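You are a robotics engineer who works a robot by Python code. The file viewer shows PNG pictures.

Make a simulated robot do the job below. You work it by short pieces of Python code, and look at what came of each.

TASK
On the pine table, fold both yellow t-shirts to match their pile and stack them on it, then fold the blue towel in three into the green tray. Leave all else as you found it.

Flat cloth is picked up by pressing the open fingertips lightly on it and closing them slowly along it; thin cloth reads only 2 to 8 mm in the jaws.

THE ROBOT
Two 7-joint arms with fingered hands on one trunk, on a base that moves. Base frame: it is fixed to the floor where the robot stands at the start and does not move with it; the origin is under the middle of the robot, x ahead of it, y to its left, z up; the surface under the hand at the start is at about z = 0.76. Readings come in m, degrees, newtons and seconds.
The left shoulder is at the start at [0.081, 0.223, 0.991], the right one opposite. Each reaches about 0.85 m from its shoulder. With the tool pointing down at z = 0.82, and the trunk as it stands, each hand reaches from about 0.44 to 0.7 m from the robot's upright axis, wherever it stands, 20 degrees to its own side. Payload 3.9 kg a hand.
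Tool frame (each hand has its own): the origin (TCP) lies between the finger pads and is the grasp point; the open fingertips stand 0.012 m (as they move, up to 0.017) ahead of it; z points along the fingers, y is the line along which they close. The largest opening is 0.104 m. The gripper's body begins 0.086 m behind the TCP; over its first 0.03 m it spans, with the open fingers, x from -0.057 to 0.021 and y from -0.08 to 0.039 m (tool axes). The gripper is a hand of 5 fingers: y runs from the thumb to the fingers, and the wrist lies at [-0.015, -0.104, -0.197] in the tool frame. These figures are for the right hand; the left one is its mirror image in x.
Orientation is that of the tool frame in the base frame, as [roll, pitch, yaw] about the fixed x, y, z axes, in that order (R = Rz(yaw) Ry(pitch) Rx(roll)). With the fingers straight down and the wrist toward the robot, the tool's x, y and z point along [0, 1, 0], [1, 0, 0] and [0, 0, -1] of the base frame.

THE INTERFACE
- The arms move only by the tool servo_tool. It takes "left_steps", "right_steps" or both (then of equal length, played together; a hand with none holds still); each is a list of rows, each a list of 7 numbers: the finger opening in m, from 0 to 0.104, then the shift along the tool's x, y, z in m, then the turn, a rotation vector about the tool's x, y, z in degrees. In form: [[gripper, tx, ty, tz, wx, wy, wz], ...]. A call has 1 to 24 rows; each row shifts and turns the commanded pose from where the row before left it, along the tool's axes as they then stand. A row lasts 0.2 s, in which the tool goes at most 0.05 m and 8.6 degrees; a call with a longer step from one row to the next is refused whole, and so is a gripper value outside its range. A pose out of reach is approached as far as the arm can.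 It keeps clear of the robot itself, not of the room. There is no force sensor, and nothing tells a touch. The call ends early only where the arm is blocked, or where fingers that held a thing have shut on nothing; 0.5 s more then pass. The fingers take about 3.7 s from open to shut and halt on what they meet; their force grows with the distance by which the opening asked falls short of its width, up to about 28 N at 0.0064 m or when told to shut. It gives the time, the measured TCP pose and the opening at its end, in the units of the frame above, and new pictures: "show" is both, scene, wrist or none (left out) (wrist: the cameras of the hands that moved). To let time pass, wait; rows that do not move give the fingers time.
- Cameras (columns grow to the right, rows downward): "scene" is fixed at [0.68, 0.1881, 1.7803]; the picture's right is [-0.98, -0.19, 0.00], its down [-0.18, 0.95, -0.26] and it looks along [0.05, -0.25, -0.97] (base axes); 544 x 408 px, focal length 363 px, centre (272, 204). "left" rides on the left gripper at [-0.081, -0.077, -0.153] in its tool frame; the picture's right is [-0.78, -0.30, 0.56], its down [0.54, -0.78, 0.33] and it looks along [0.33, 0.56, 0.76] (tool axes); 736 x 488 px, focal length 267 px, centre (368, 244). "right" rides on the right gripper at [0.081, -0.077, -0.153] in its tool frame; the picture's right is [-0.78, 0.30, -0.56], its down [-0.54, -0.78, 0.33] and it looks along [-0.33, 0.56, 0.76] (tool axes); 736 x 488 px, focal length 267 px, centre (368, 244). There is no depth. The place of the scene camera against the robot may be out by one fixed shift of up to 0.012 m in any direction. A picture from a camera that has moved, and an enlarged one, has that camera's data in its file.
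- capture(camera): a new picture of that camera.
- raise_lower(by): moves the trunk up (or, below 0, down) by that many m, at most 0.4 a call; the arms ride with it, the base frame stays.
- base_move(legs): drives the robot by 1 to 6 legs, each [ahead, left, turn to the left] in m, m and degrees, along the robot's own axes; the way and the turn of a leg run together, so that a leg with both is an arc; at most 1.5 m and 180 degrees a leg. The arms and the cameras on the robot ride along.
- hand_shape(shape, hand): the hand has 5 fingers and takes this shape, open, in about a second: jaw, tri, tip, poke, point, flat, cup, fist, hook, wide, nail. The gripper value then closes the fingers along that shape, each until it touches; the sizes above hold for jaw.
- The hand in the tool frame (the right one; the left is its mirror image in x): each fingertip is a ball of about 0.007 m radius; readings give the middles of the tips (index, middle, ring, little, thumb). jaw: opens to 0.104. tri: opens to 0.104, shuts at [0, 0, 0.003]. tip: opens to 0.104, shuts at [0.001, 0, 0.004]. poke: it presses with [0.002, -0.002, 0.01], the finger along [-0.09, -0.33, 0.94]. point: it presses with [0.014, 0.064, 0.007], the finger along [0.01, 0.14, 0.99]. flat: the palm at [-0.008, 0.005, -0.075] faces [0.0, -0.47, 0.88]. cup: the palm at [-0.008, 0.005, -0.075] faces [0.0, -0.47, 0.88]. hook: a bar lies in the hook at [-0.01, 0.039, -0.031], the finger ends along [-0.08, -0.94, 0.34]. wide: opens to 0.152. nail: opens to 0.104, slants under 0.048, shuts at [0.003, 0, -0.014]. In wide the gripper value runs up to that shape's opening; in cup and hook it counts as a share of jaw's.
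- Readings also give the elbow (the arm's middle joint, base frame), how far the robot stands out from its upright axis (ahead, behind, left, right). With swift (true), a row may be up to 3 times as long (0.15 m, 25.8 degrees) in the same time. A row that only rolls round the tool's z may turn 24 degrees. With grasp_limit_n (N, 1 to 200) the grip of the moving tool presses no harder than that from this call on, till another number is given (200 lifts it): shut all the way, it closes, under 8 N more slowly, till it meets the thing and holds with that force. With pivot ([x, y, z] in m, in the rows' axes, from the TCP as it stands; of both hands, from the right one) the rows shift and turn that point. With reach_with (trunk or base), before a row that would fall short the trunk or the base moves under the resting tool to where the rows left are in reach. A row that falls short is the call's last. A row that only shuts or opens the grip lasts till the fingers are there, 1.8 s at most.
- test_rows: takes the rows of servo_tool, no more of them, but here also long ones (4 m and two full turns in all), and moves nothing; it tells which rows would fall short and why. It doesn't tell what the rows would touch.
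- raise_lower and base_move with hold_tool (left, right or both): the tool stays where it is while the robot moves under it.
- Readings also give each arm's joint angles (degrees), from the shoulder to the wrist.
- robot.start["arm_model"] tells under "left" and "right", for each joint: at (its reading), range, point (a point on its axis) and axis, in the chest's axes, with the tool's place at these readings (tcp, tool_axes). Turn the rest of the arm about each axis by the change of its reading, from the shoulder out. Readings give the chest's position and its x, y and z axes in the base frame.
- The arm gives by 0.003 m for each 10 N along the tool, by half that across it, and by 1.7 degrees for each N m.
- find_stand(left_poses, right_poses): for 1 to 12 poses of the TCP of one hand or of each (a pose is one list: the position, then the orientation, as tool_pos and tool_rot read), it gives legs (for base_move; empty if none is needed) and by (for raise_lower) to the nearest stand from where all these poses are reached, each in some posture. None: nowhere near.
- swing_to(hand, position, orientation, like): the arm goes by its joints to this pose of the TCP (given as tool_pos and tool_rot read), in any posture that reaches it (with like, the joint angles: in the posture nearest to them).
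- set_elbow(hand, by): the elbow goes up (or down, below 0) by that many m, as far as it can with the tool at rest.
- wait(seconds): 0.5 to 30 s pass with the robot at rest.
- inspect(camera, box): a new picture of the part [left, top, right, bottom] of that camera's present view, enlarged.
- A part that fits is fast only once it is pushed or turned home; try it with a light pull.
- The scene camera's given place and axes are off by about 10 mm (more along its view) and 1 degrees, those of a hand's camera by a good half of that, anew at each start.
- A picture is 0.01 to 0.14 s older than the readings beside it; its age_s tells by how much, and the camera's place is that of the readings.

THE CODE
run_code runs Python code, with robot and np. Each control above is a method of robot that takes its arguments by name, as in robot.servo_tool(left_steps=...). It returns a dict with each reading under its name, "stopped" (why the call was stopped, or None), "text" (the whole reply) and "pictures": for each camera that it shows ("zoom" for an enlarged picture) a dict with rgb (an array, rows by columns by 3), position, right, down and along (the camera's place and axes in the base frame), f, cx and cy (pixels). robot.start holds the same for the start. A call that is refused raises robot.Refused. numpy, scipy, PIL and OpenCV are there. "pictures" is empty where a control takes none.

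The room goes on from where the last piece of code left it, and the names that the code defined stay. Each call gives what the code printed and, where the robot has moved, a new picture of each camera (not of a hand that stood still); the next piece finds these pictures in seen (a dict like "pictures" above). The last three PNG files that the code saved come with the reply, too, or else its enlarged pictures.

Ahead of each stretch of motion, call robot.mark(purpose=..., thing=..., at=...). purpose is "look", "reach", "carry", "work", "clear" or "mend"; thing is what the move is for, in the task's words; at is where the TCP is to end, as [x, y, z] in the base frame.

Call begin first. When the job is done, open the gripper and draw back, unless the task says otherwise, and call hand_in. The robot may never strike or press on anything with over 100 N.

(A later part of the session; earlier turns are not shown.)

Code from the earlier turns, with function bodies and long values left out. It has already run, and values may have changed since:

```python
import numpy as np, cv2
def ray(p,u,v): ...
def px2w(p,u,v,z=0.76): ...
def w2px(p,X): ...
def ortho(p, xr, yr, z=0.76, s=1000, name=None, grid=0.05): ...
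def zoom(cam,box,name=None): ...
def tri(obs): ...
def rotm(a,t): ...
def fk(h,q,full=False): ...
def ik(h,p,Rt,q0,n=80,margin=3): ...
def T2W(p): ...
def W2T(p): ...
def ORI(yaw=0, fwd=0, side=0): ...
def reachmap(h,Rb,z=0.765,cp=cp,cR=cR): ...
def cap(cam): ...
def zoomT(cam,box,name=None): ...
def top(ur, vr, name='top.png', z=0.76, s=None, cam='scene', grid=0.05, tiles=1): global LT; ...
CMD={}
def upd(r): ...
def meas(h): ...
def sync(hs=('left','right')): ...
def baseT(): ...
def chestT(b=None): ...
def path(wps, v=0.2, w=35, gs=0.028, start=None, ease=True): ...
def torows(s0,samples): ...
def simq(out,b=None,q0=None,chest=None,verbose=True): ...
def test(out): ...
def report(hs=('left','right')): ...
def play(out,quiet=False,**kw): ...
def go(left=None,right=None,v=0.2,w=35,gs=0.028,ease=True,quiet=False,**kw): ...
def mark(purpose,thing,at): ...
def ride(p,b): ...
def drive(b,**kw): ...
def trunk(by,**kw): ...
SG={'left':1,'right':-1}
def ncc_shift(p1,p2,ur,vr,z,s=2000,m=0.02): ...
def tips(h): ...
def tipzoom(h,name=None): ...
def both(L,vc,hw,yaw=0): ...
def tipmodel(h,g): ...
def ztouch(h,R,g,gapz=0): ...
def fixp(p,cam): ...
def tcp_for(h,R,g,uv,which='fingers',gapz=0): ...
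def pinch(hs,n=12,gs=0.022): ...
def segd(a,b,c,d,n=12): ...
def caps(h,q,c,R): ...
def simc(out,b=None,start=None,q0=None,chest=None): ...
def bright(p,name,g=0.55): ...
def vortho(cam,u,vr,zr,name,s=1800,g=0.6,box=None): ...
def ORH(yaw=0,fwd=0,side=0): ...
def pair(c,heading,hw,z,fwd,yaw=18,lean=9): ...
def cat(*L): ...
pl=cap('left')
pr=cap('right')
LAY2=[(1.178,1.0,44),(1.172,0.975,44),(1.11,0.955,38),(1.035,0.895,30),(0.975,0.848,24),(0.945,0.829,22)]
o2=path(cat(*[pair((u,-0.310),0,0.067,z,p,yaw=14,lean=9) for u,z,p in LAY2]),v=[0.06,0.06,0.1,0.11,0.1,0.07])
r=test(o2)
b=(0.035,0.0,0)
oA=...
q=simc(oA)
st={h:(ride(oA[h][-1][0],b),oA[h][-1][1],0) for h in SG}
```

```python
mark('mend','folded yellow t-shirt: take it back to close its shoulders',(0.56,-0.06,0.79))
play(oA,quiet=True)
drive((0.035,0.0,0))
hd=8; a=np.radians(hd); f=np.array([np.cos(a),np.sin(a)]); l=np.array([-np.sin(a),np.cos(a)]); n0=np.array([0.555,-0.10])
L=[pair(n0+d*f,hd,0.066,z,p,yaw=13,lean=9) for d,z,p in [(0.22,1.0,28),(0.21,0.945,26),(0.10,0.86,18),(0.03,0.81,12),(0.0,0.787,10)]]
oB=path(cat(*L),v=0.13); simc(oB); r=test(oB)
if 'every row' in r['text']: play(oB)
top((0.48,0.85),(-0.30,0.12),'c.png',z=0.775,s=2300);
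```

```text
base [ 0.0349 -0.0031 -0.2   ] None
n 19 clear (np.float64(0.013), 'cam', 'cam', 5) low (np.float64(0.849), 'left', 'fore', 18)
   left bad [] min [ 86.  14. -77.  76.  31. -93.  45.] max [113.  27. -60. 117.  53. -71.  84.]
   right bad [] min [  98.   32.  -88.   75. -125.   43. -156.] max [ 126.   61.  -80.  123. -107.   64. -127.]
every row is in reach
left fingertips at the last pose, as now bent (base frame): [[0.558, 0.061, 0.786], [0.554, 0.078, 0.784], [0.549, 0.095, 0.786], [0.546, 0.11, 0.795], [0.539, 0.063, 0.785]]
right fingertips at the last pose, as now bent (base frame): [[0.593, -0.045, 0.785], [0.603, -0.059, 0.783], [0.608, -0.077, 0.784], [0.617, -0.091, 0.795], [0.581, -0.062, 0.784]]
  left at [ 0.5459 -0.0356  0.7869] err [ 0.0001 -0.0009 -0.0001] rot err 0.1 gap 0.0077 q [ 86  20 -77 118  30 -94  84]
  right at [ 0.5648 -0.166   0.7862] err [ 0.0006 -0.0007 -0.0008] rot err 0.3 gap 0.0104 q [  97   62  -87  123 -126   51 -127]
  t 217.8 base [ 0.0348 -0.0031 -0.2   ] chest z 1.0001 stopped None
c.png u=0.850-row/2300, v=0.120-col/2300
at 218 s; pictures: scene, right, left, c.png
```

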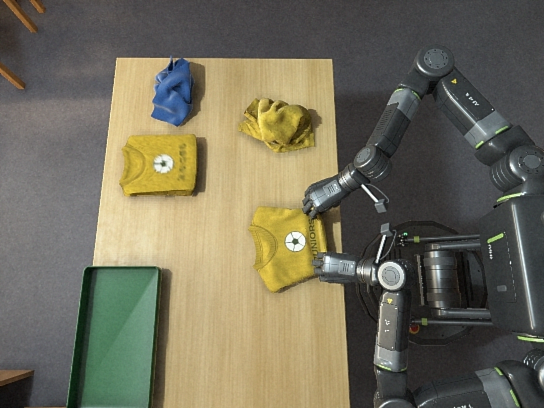

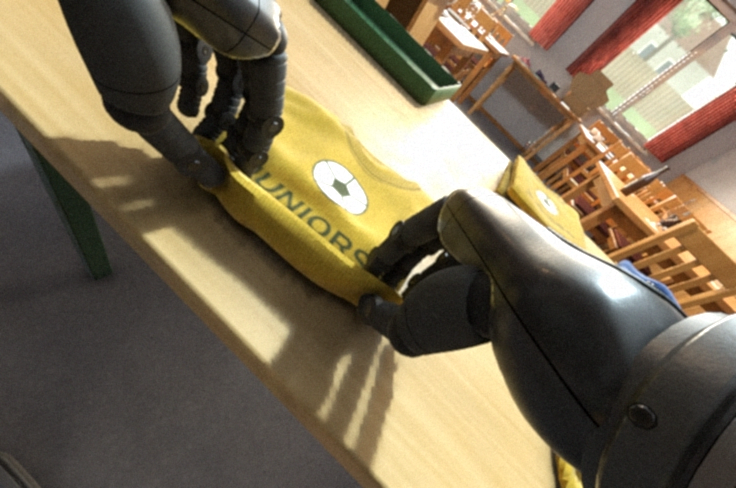

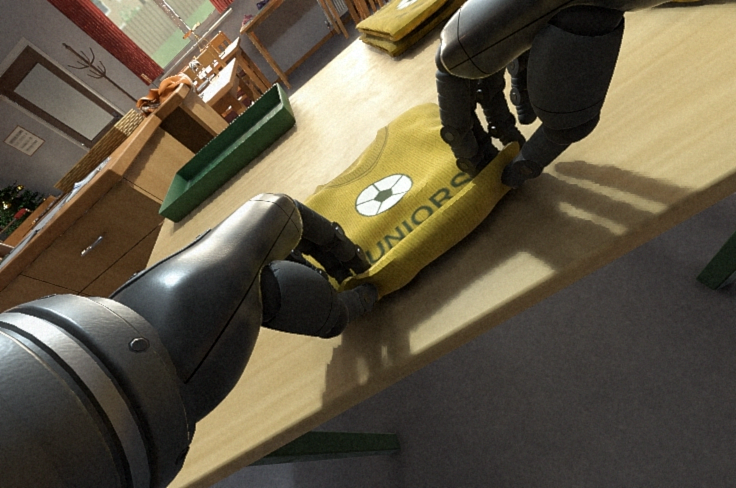

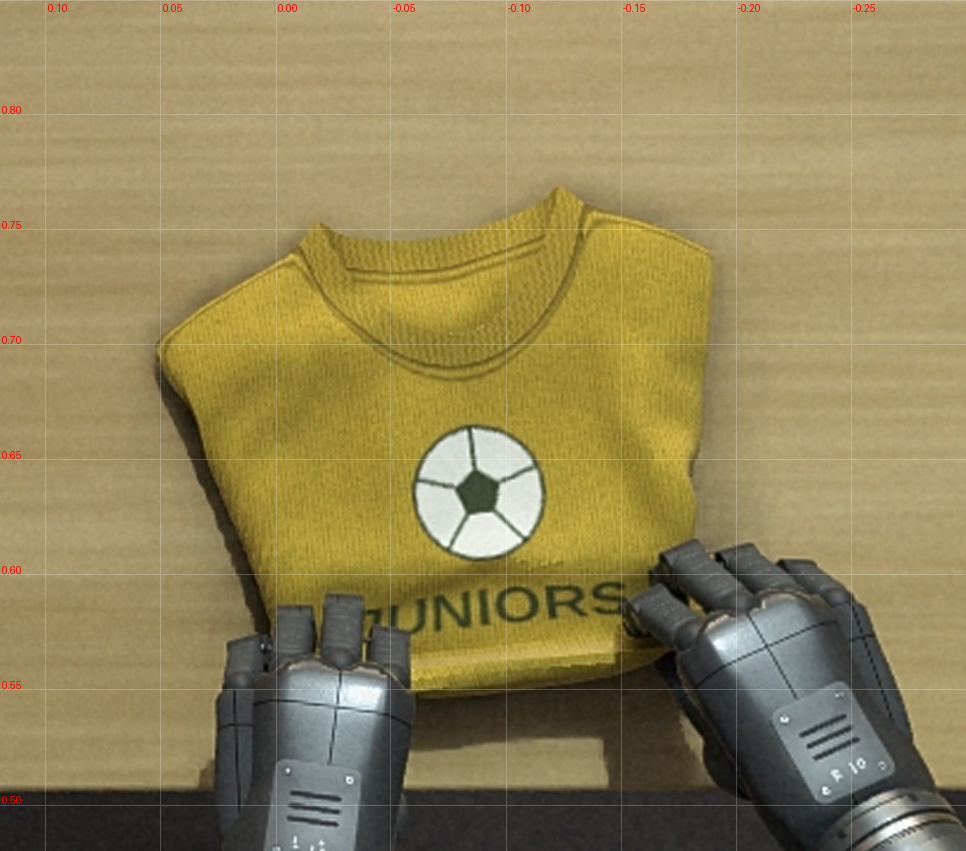

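```python
mark('mend','folded yellow t-shirt: reach for its shoulder',(0.715,-0.162,0.82))
go(left=[(None,None,0.032)],right=[(None,None,0.032)],ease=False,quiet=True)
go(left=[(CMD['left'][0]+[0.0,0.005,0.04],None,None),((0.62,-0.03,0.85),ORI(-25),0.048)],right=[(CMD['right'][0]+[0.0,-0.01,0.04],None,None),((0.56,-0.29,0.90),ORI(0),0.048)],quiet=True)
drive((0.045,-0.075,0))
Rl=ORH(-45,0,6)
o=path({'left':[((0.713,-0.160,0.825),Rl,0.048)]}); simc(o); r=test(o)
if 'every row' in r['text']: play(o)
top((0.52,0.82),(-0.26,0.06),'a.png',cam='left',z=0.778,s=2500); bright(cap('right'),'b.png',0.9)
```

```text
base [ 0.0428 -0.0756 -0.1   ] None
n 5 clear (np.float64(0.106), 'cam', 'cam', 0) low (np.float64(0.907), 'left', 'fore', 0)
   left bad [] min [ 97.   3. -71.  61.  56. -81.  10.] max [ 98.  16. -69.  90.  63. -68.  42.]
   right bad [] min [ 115.   67.  -82.  116. -106.   80. -130.] max [ 115.   67.  -82.  116. -106.   80. -130.]
every row is in reach
left fingertips at the last pose, as now bent (base frame): [[0.753, -0.047, 0.82], [0.763, -0.034, 0.822], [0.772, -0.02, 0.828], [0.781, -0.011, 0.841], [0.704, -0.006, 0.822]]
  left at [ 0.7129 -0.1606  0.8251] err [-0.0001 -0.0006  0.0001] rot err 0.3 gap 0.0483 q [ 98   3 -70  62  62 -69  10]
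  t 225.9 base [ 0.0428 -0.0756 -0.1   ] chest z 0.9994 stopped None
a.png u=0.820-row/2500, v=0.060-col/2500
at 226 s; pictures: scene, right, left, a.png, b.png
```

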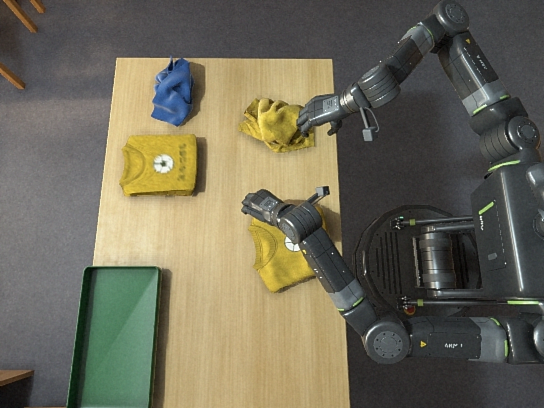

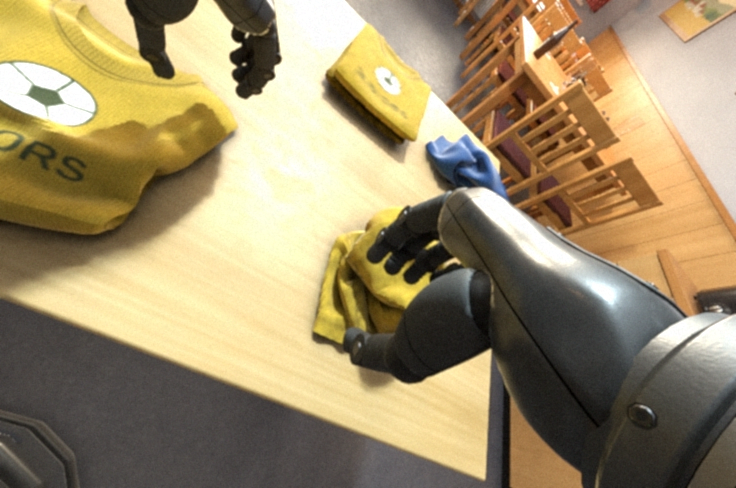

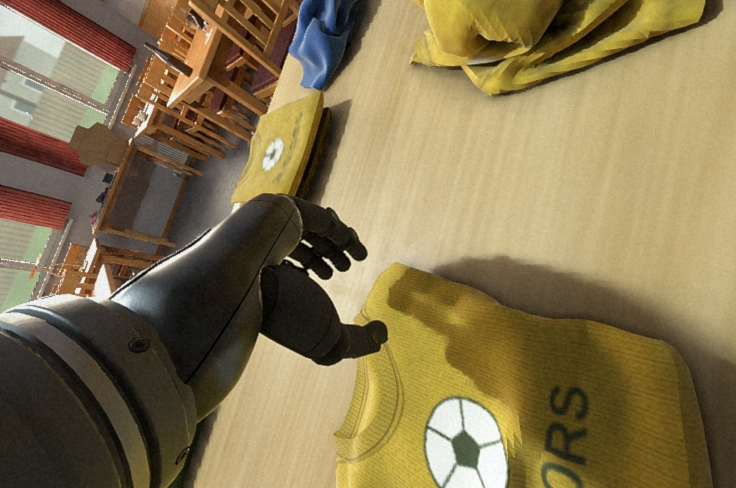

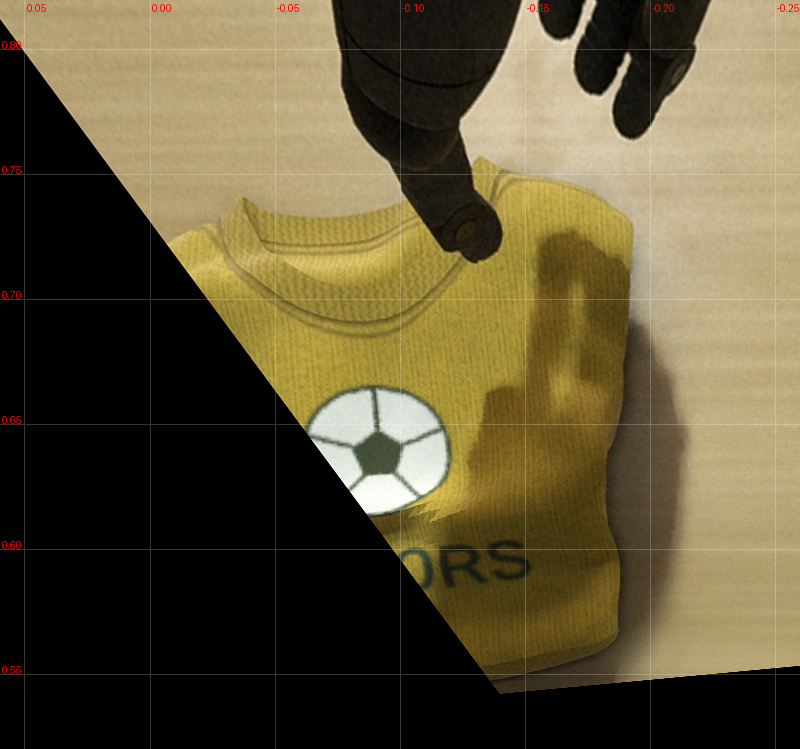

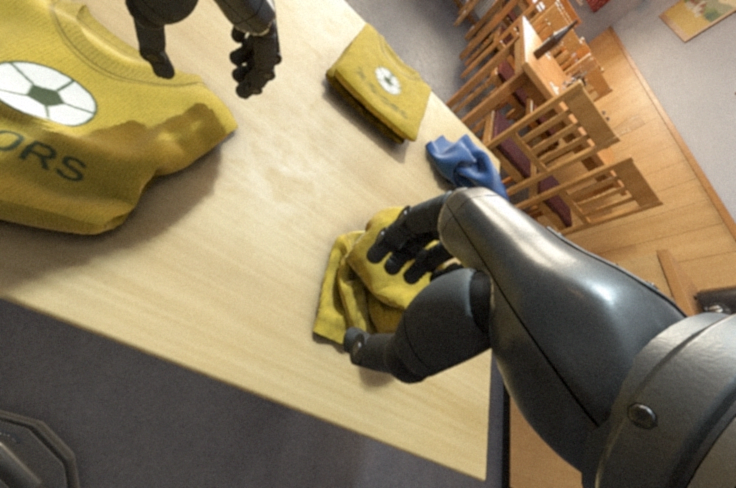

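```python
mark('mend','folded yellow t-shirt: pinch its shoulder',(0.705,-0.168,0.781))
go(left=[((0.705,-0.168,0.80),None,None),((0.705,-0.168,0.781),None,None)],v=[0.08,0.05])
tipzoom('left','a.png')
pinch(['left']); tipzoom('left')
go(left=[((0.70,-0.165,0.84),None,None),((0.69,-0.16,0.90),ORH(-40,0,3),None)],v=0.12)
zoom('right',[0,0,330,240],'b.png');
```

```text
left at [ 0.7048 -0.1684  0.7812] err [-0.0002 -0.0004  0.0002] rot err 0.2 gap 0.0483 q [ 93   3 -72  64  58 -66  12]
  t 227.4 base [ 0.0428 -0.0756 -0.1   ] chest z 0.9995 stopped None
  left at [ 0.7048 -0.1682  0.781 ] err [-0.0002 -0.0002  0.    ] rot err 0.2 gap 0.0118 q [ 93   3 -72  64  58 -66  12]
  t 230.4 base [ 0.0428 -0.0756 -0.1   ] chest z 0.9994 stopped None
[[-0.0063, 0.0112, 0.0028], [0.0112, 0.012, 0.0031], [-0.0007, -0.0059, 0.0001]]
  left at [ 0.6899 -0.1605  0.8994] err [-0.0001 -0.0005 -0.0006] rot err 0.3 gap 0.0077 q [104   3 -66  66  64 -77  18]
  t 232.3 base [ 0.0428 -0.0756 -0.1   ] chest z 0.9991 stopped None
at 232 s; pictures: scene, left, a.png, left_z.png, b.png
```

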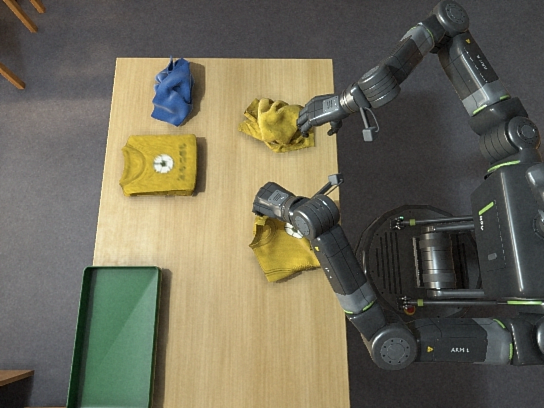

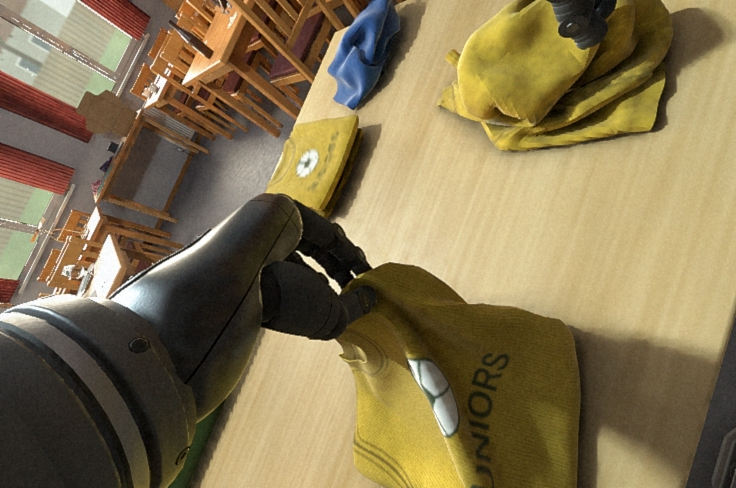

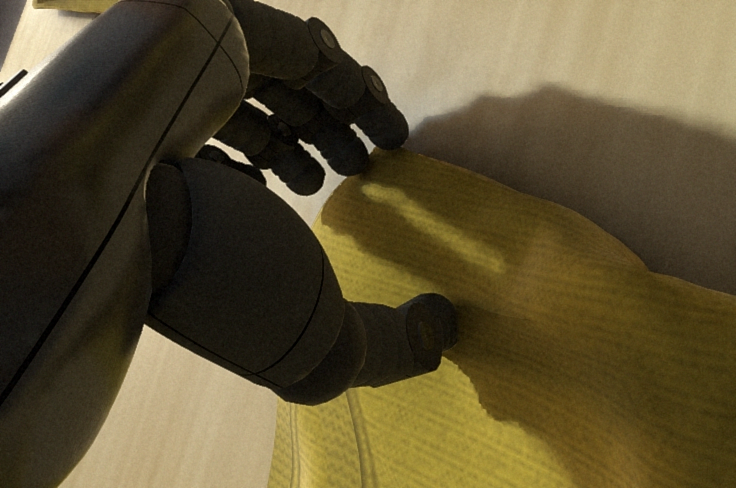

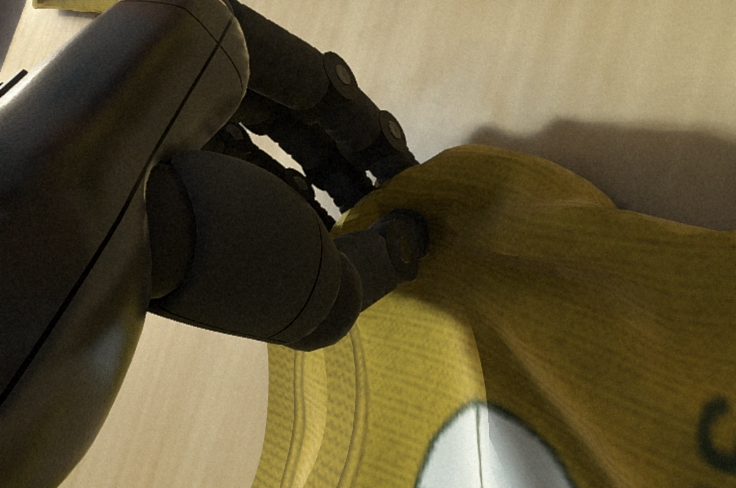

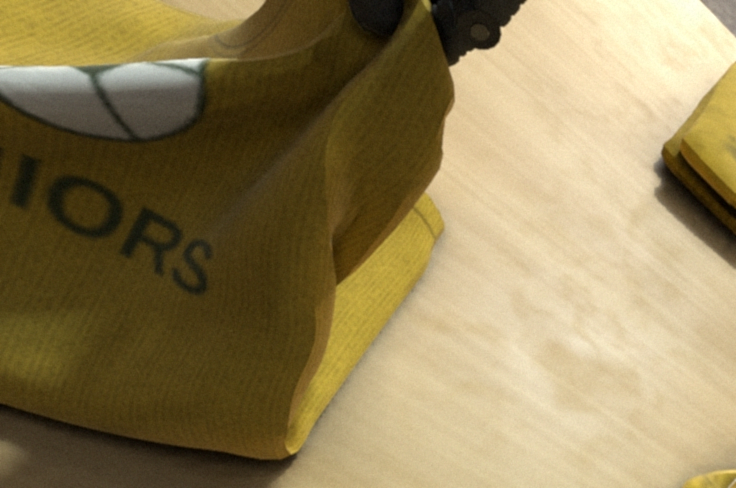

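```python
mark('mend','yellow t-shirt: hang it by the shoulder',(0.72,-0.17,1.22))
o=path({'left':[((0.66,-0.14,1.05),ORI(-30,10),None),((0.68,-0.14,1.18),ORI(-5,25),None),((0.70,-0.15,1.225),ORI(15,35),None)]},v=0.17); q=simc(o); r=test(o)
st={h:(o[h][-1] if h in o else CMD[h]) for h in SG}
o2=path({'left':[((0.71,-0.12,1.15),ORI(20,30),None),((0.73,0.0,0.99),ORI(25,18),None),((0.745,0.11,0.86),ORI(28,8),None),((0.75,0.17,0.795),ORI(28,5),None)]},v=0.15,start=st); simc(o2,start=st,q0=q)
```

```text
n 13 clear (np.float64(0.082), 'cam', 'cam', 0) low (np.float64(0.954), 'left', 'fore', 0)
   left bad [] min [105. -10. -68.  48.  37. -91.  20.] max [136.   7. -61.  74.  64. -78.  66.]
   right bad [] min [ 116.   67.  -82.  116. -106.   80. -130.] max [ 116.   67.  -82.  116. -106.   80. -130.]
every row is in reach
left fingertips at the last pose, as now bent (base frame): [[0.728, -0.018, 1.229], [0.72, -0.003, 1.226], [0.708, 0.01, 1.224], [0.697, 0.024, 1.233], [0.711, -0.021, 1.221]]
n 20 clear (np.float64(0.171), 'wrist', 'cam', 5) low (np.float64(0.887), 'left', 'wrist', 19)
   left bad [] min [  94.   -9.  -74.   51.   37. -100.   68.] max [135.  36. -68.  83.  41. -82.  79.]
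   right bad [] min [ 116.   67.  -82.  116. -106.   80. -130.] max [ 116.   67.  -82.  116. -106.   80. -130.]
at 233 s; pictures: scene
```

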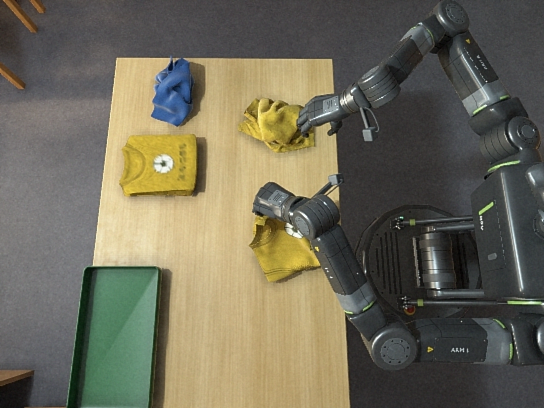

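```python
play(o)
zoom('scene',[200,120,360,290],'a.png'); bright(zoom('right',[0,0,368,300]),'b.png',0.8)
```

```text
left at [ 0.6999 -0.1502  1.225 ] err [-0.0001 -0.0002 -0.    ] rot err 0.2 gap 0.0074 q [143  -8 -82  49  52 -86  71]
  t 236.1 base [ 0.0428 -0.0756 -0.1   ] chest z 0.9996 stopped None
at 236 s; pictures: scene, left, a.png, b.png
```

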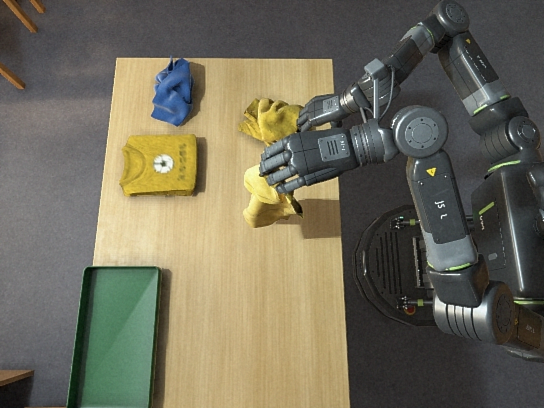

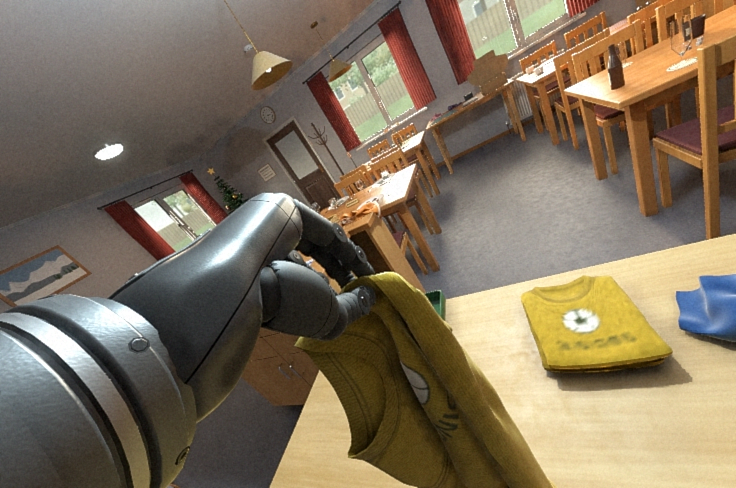

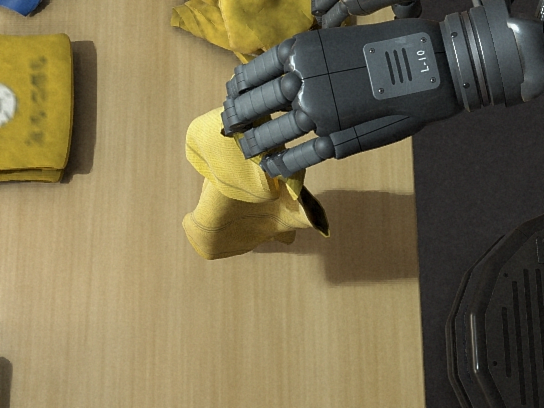

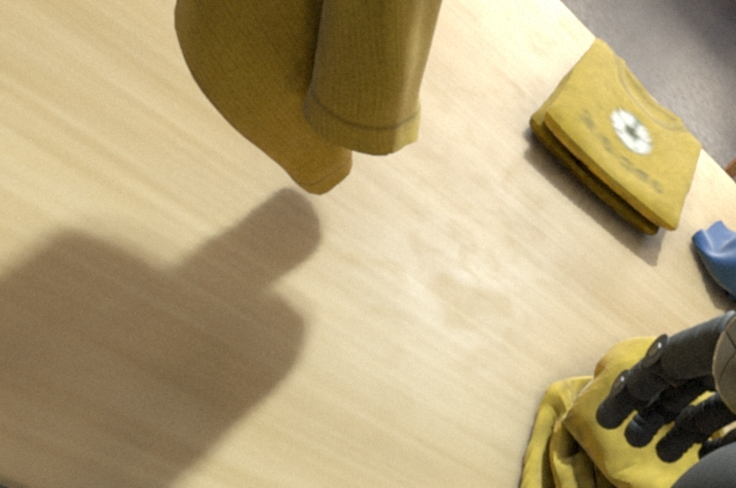

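```python
mark('mend','yellow t-shirt: draw it out along the table',(0.75,0.19,0.80))
o2=path({'left':[((0.705,-0.16,1.16),ORI(18,32),None),((0.73,-0.02,0.99),ORI(25,18),None),((0.745,0.11,0.86),ORI(28,8),None),((0.75,0.19,0.80),ORI(28,5),None)]},v=0.15); simc(o2); r=test(o2)
if 'every row' in r['text']: play(o2)
top((0.50,0.88),(-0.32,0.28),'a.png',z=0.775,tiles=2);
```

```text
n 21 clear (np.float64(0.138), 'wrist', 'cam', 5) low (np.float64(0.892), 'left', 'wrist', 20)
   left bad [] min [106.  -9. -93.  50.  51. -92.  73.] max [141.  39. -82.  83.  53. -73.  88.]
   right bad [] min [ 115.   67.  -82.  116. -106.   80. -130.] max [ 115.   67.  -82.  116. -106.   80. -130.]
every row is in reach
left fingertips at the last pose, as now bent (base frame): [[0.715, 0.328, 0.796], [0.704, 0.341, 0.796], [0.689, 0.351, 0.799], [0.68, 0.364, 0.81], [0.697, 0.322, 0.798]]
  left at [0.7503 0.1888 0.7996] err [ 0.0003 -0.0012 -0.0004] rot err 0.2 gap 0.0074 q [108  39 -95  81  53 -73  78]
  t 241.8 base [ 0.0428 -0.0756 -0.1   ] chest z 0.9998 stopped None
a.png u=0.880-row/1833, v=0.280-col/1833
at 242 s; pictures: scene, left, a.png
```

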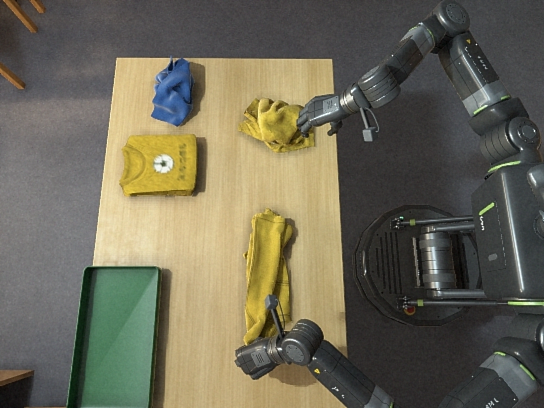

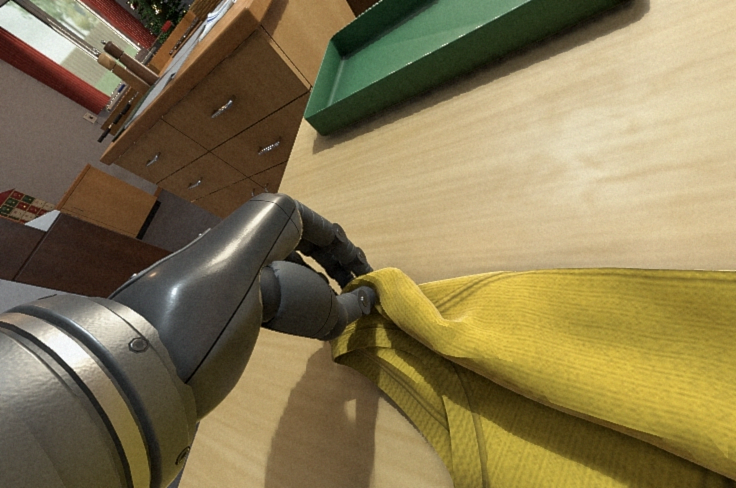

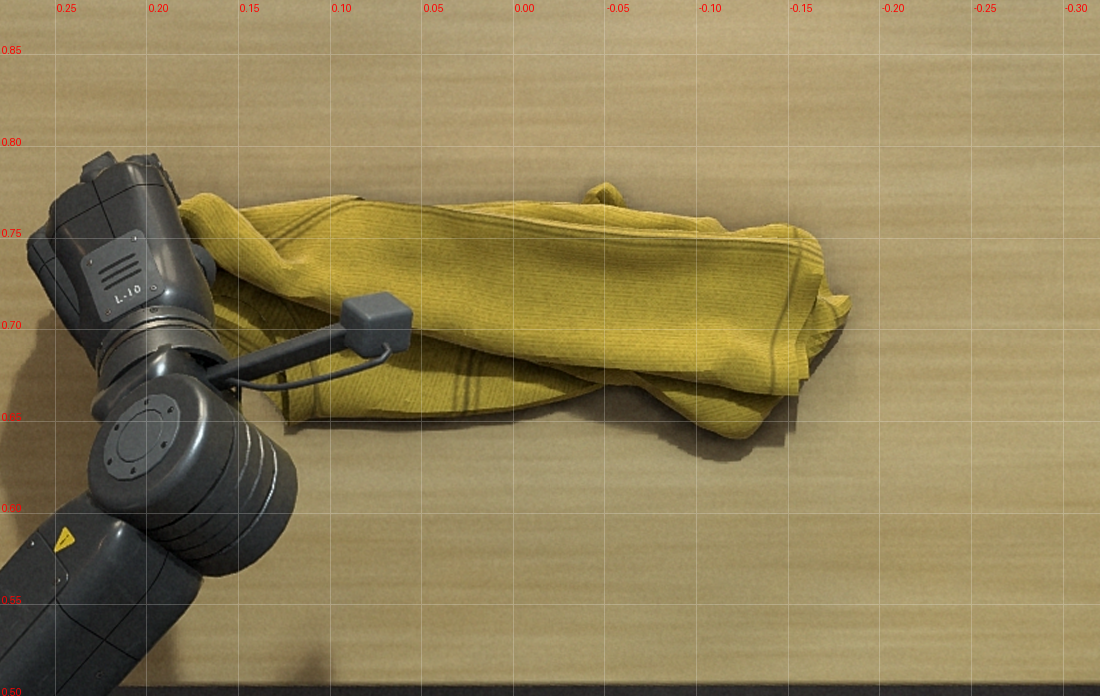

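```python
mark('mend','yellow t-shirt: reach for its hem corner',(0.72,-0.15,0.85))
o=path({'right':[((0.66,-0.25,0.89),ORI(0),None),((0.72,-0.16,0.86),ORI(0),0.045)]}); simc(o); play(o)
zr=zoomT('right',[200,180,460,440],'a.png'); zs=zoomT('scene',[225,185,315,260],'b.png')
```

```text
n 8 clear (np.float64(0.141), 'cam', 'cam', 7) low (np.float64(0.892), 'left', 'wrist', 7)
   left bad [] min [107.  39. -95.  80.  53. -72.  77.] max [107.  39. -95.  80.  53. -72.  77.]
   right bad [] min [ 111.   24.  -87.   80. -116.   75. -128.] max [ 115.   64.  -83.  114. -107.   80. -121.]
  right at [ 0.7203 -0.1602  0.8605] err [ 0.0003 -0.0002  0.0005] rot err 0.1 gap 0.0458 q [ 110   24  -86   81 -117   76 -122]
  t 244.6 base [ 0.0428 -0.0756 -0.1   ] chest z 0.9998 stopped None
at 245 s; pictures: scene, right, a.png, b.png
```

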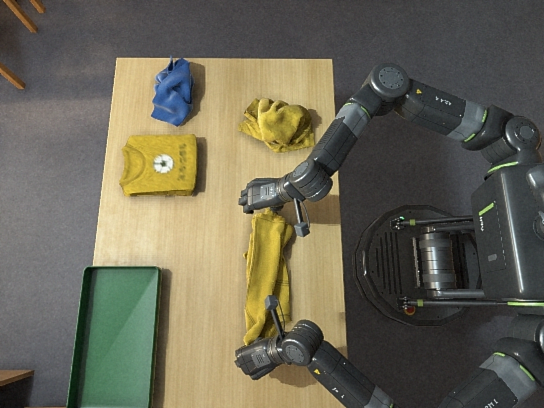

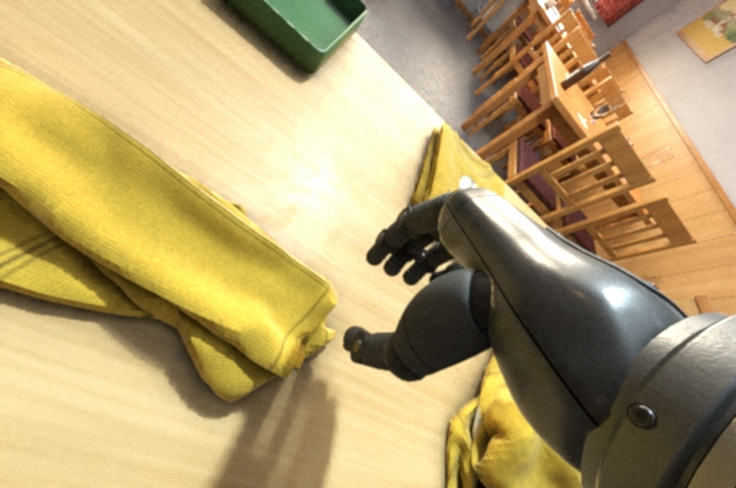

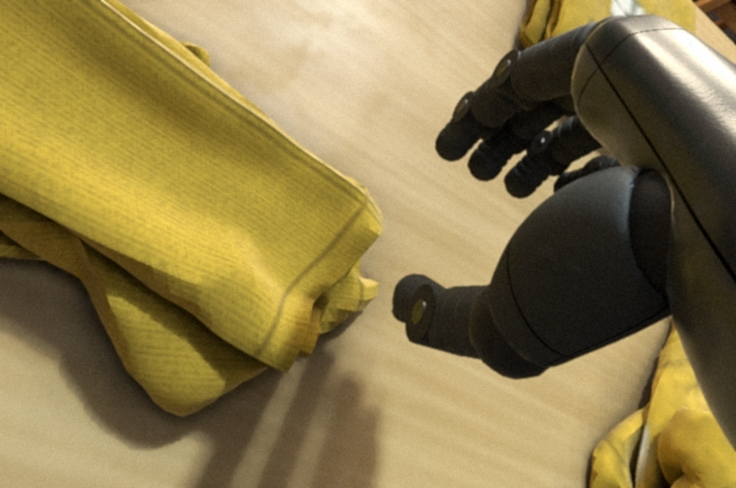

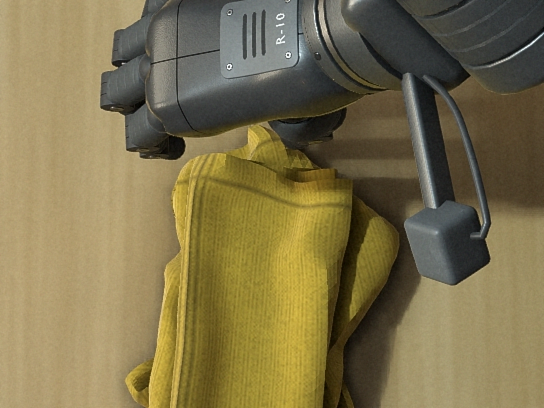

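```python
print(tri([(zr,364,200),(zs,194,179)]),tri([(zr,287,371),(zs,352,181)]),tri([(zr,377,285),(zs,252,126)]),tri([(zr,285,297),(zs,290,201)]))
```

```text
(array([ 0.7465, -0.1573,  0.7751]), [0.0016622140036104125, 0.0016622140036103674]) (array([ 0.6625, -0.1577,  0.7702]), [0.002858885081851473, 0.0028588850818514967]) (array([ 0.7163, -0.1901,  0.7565]), [0.0016096783492586452, 0.0016096783492585255]) (array([ 0.6965, -0.1561,  0.7226]), [0.0010858324245992875, 0.0010858324245991318])
at 245 s; pictures: none, as the robot has not moved
```

```python
mark('mend','yellow t-shirt: pinch its hem corner',(0.72,-0.143,0.781))
go(right=[((0.72,-0.144,0.80),None,None),((0.72,-0.143,0.7805),None,None)],v=[0.12,0.05])
tipzoom('right','a.png')
pinch(['right']); tipzoom('right')
go(left=[((0.735,0.19,0.85),ORI(18,3),None),((0.72,0.19,0.92),ORI(10,3),None)],right=[((0.72,-0.143,0.85),None,None),((0.72,-0.143,0.92),None,None)],v=0.12)
```

```text
right at [ 0.7195 -0.1432  0.7814] err [-0.0005 -0.0002  0.0009] rot err 0.1 gap 0.0458 q [ 103   23  -90   81 -124   71 -116]
  t 246.1 base [ 0.0428 -0.0756 -0.1   ] chest z 0.9998 stopped None
  right at [ 0.7195 -0.1433  0.7815] err [-0.0005 -0.0003  0.001 ] rot err 0.1 gap 0.0146 q [ 103   23  -90   81 -124   71 -116]
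  t 248.8 base [ 0.0428 -0.0756 -0.1   ] chest z 0.9998 stopped None
[[0.0064, 0.0122, 0.0029], [-0.0115, 0.0121, 0.003], [0.0019, -0.006, -0.0004]]
  left at [0.7204 0.1903 0.9193] err [ 0.0004  0.0003 -0.0007] rot err 0.2 gap 0.0074 q [118  45 -89  85  68 -75  52]
  right at [ 0.7195 -0.1427  0.9198] err [-0.0005  0.0003 -0.0002] rot err 0.1 gap 0.0059 q [ 116   21  -84   76 -113   81 -124]
  t 251.5 base [ 0.0428 -0.0756 -0.1   ] chest z 1.0003 stopped None
at 252 s; pictures: scene, right, left, a.png, right_z.png
```

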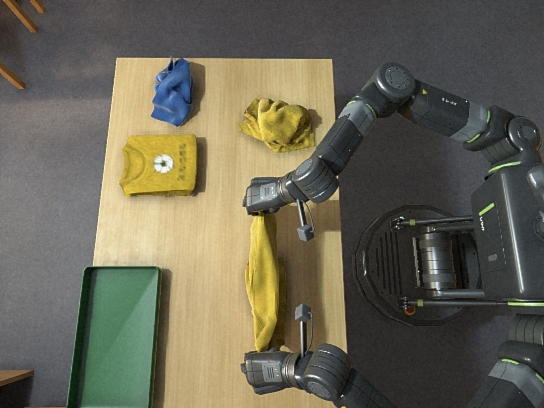

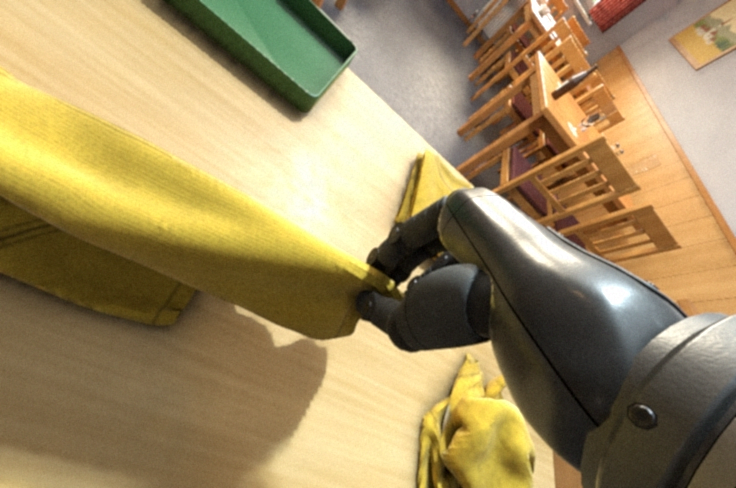

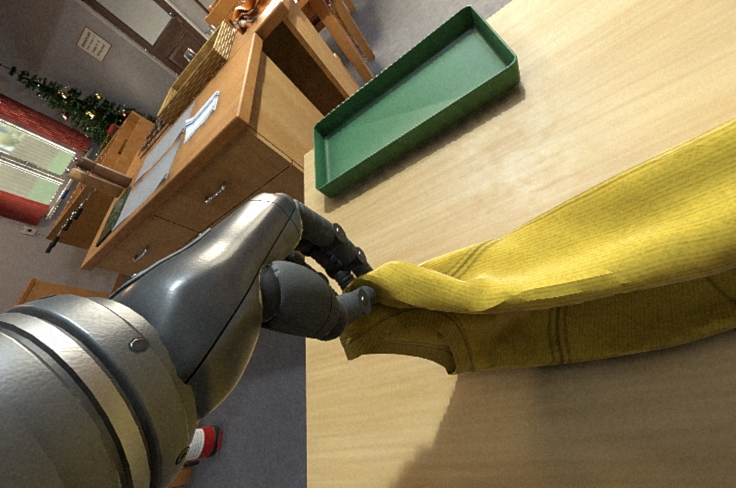

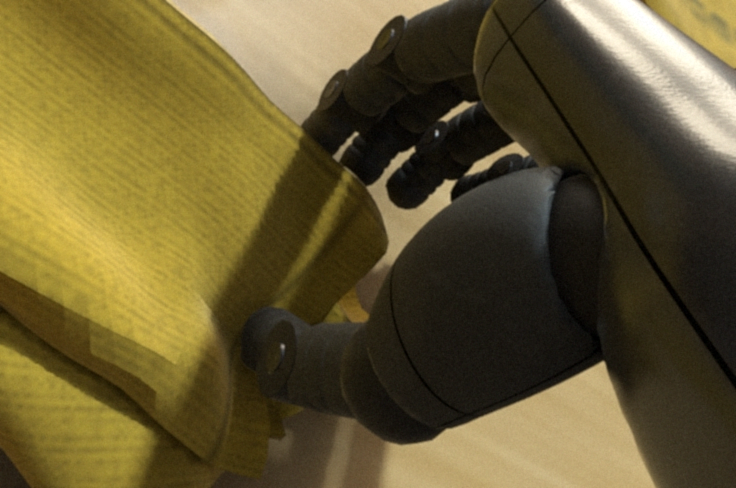

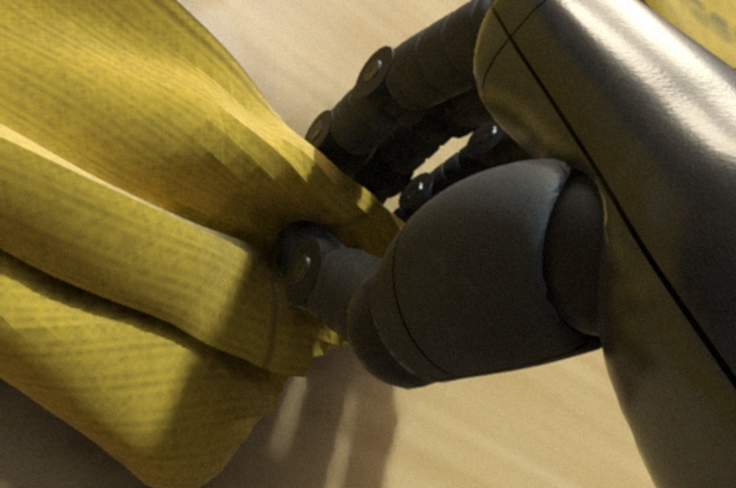

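```python
o=path({'left':[((0.66,0.19,1.08),ORI(3,12),None),((0.60,0.175,1.16),ORI(0,22),None)],'right':[((0.66,-0.16,1.08),ORI(0,12),None),((0.60,-0.185,1.16),ORI(0,22),None)]},v=0.16); simc(o); r=test(o)
if 'every row' in r['text']: play(o)
vortho('right',0.615,(-0.30,0.22),(0.76,1.22),'a.png'); vortho('left',0.615,(-0.30,0.22),(0.76,1.22),'b.png')
```

```text
n 10 clear (np.float64(0.116), 'cam', 'cam', 0) low (np.float64(1.009), 'left', 'fore', 0)
   left bad [] min [120.  45. -89.  85.  69. -87.  44.] max [141.  52. -77. 100.  75. -76.  51.]
   right bad [] min [ 117.   21.  -83.   76. -113.   82. -124.] max [ 138.   32.  -73.   97. -111.   95. -119.]
every row is in reach
left fingertips at the last pose, as now bent (base frame): [[0.568, 0.28, 1.16], [0.565, 0.296, 1.16], [0.557, 0.312, 1.161], [0.552, 0.327, 1.173], [0.552, 0.282, 1.156]]
right fingertips at the last pose, as now bent (base frame): [[0.633, -0.062, 1.16], [0.636, -0.079, 1.16], [0.633, -0.097, 1.162], [0.633, -0.113, 1.174], [0.619, -0.071, 1.156]]
  left at [0.6    0.1754 1.1592] err [-0.      0.0004 -0.0008] rot err 0.4 gap 0.0074 q [141  52 -77 100  76 -87  47]
  right at [ 0.6002 -0.1848  1.1599] err [ 0.0002  0.0002 -0.0001] rot err 0.3 gap 0.0053 q [ 139   32  -74   97 -110   95 -119]
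  t 254.9 base [ 0.0428 -0.0756 -0.1   ] chest z 0.9999 stopped None
at 255 s; pictures: scene, right, left, a.png, b.png
```

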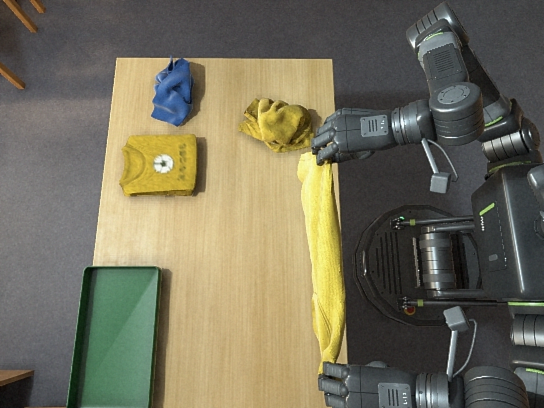

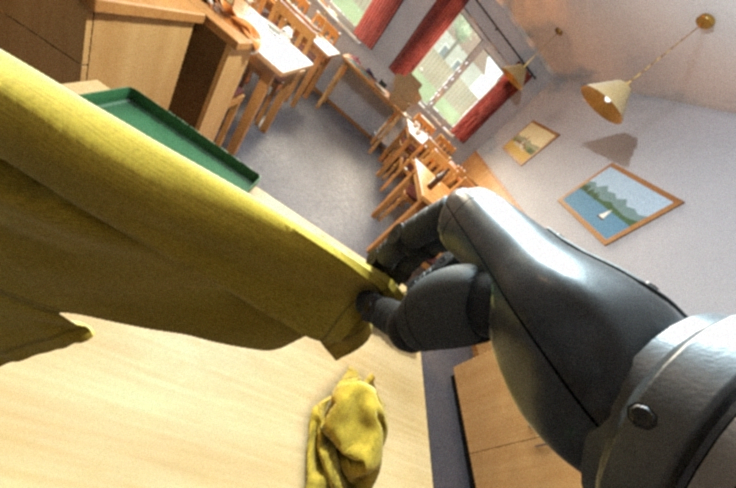

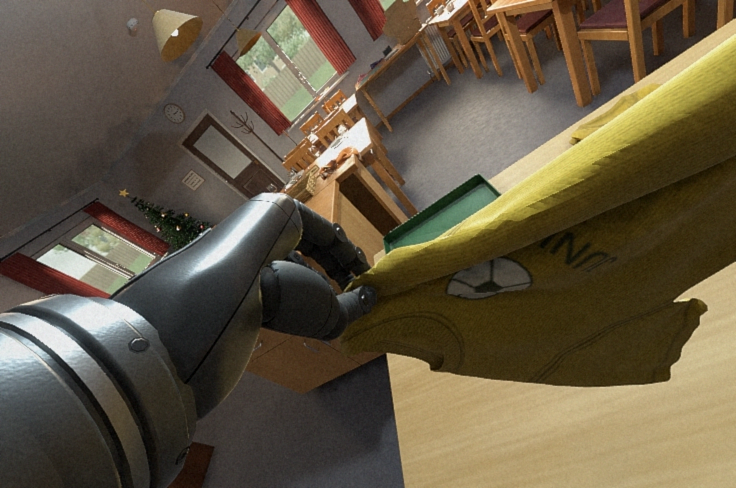

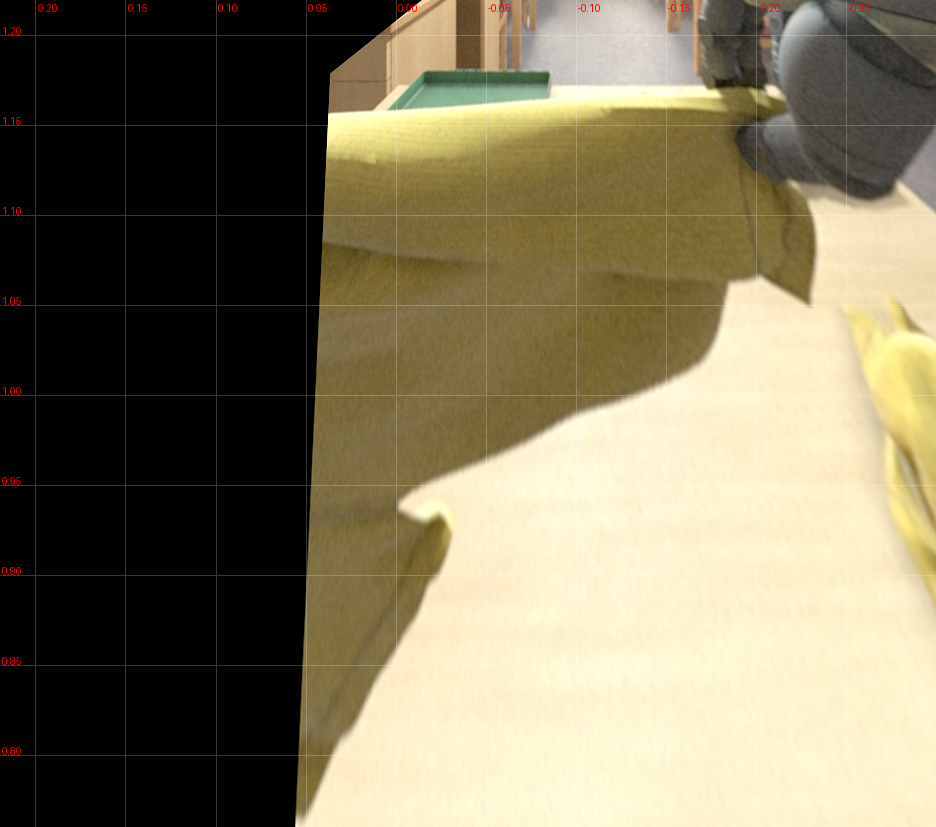

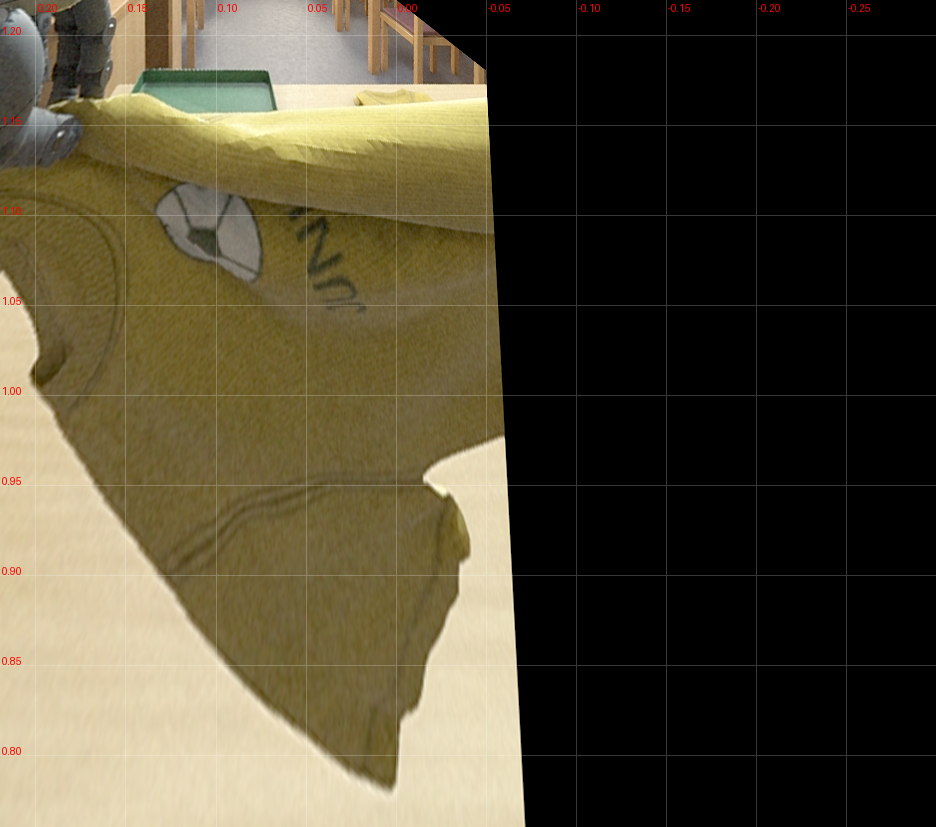

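```python
mark('mend','yellow t-shirt: lay it print up',(0.79,0.17,0.785))
wp=both([(0.49,1.08,12,None),(0.468,0.97,0,None),(0.48,0.86,-3,None),(0.58,0.825,0,None),(0.72,0.80,5,None),(0.78,0.785,10,None)],-0.03,0.181)
o=path(wp,v=0.15); simc(o); r=test(o)
if 'every row' in r['text']: play(o)
top((0.44,0.90),(-0.34,0.28),'b.png',z=0.768,tiles=2);
```

```text
n 24 clear (np.float64(0.154), 'cam', 'cam', 0) low (np.float64(0.869), 'right', 'wrist', 23)
   left bad [] min [105.  38. -95.  77.  55. -97.  48.] max [143.  67. -75. 137.  89. -51.  71.]
   right bad [] min [ 102.   28.  -91.   75. -131.   58. -120.] max [139.  48. -70. 135. -94. 103. -94.]
every row is in reach
left fingertips at the last pose, as now bent (base frame): [[0.75, 0.289, 0.782], [0.747, 0.305, 0.783], [0.739, 0.321, 0.786], [0.736, 0.336, 0.798], [0.733, 0.291, 0.783]]
right fingertips at the last pose, as now bent (base frame): [[0.815, -0.054, 0.783], [0.817, -0.072, 0.783], [0.815, -0.089, 0.786], [0.818, -0.104, 0.798], [0.799, -0.063, 0.782]]
  left at [0.7795 0.1496 0.7848] err [-0.0005 -0.0014 -0.0002] rot err 0.3 gap 0.0074 q [105  39 -96  78  56 -51  54]
  right at [ 0.7786 -0.2114  0.7851] err [-0.0014 -0.0004  0.0001] rot err 0.2 gap 0.0053 q [ 103   29  -93   77 -130   58 -119]
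  t 261.0 base [ 0.0428 -0.0756 -0.1   ] chest z 0.9999 stopped None
b.png u=0.900-row/1774, v=0.280-col/1774
at 261 s; pictures: scene, right, left, b.png
```

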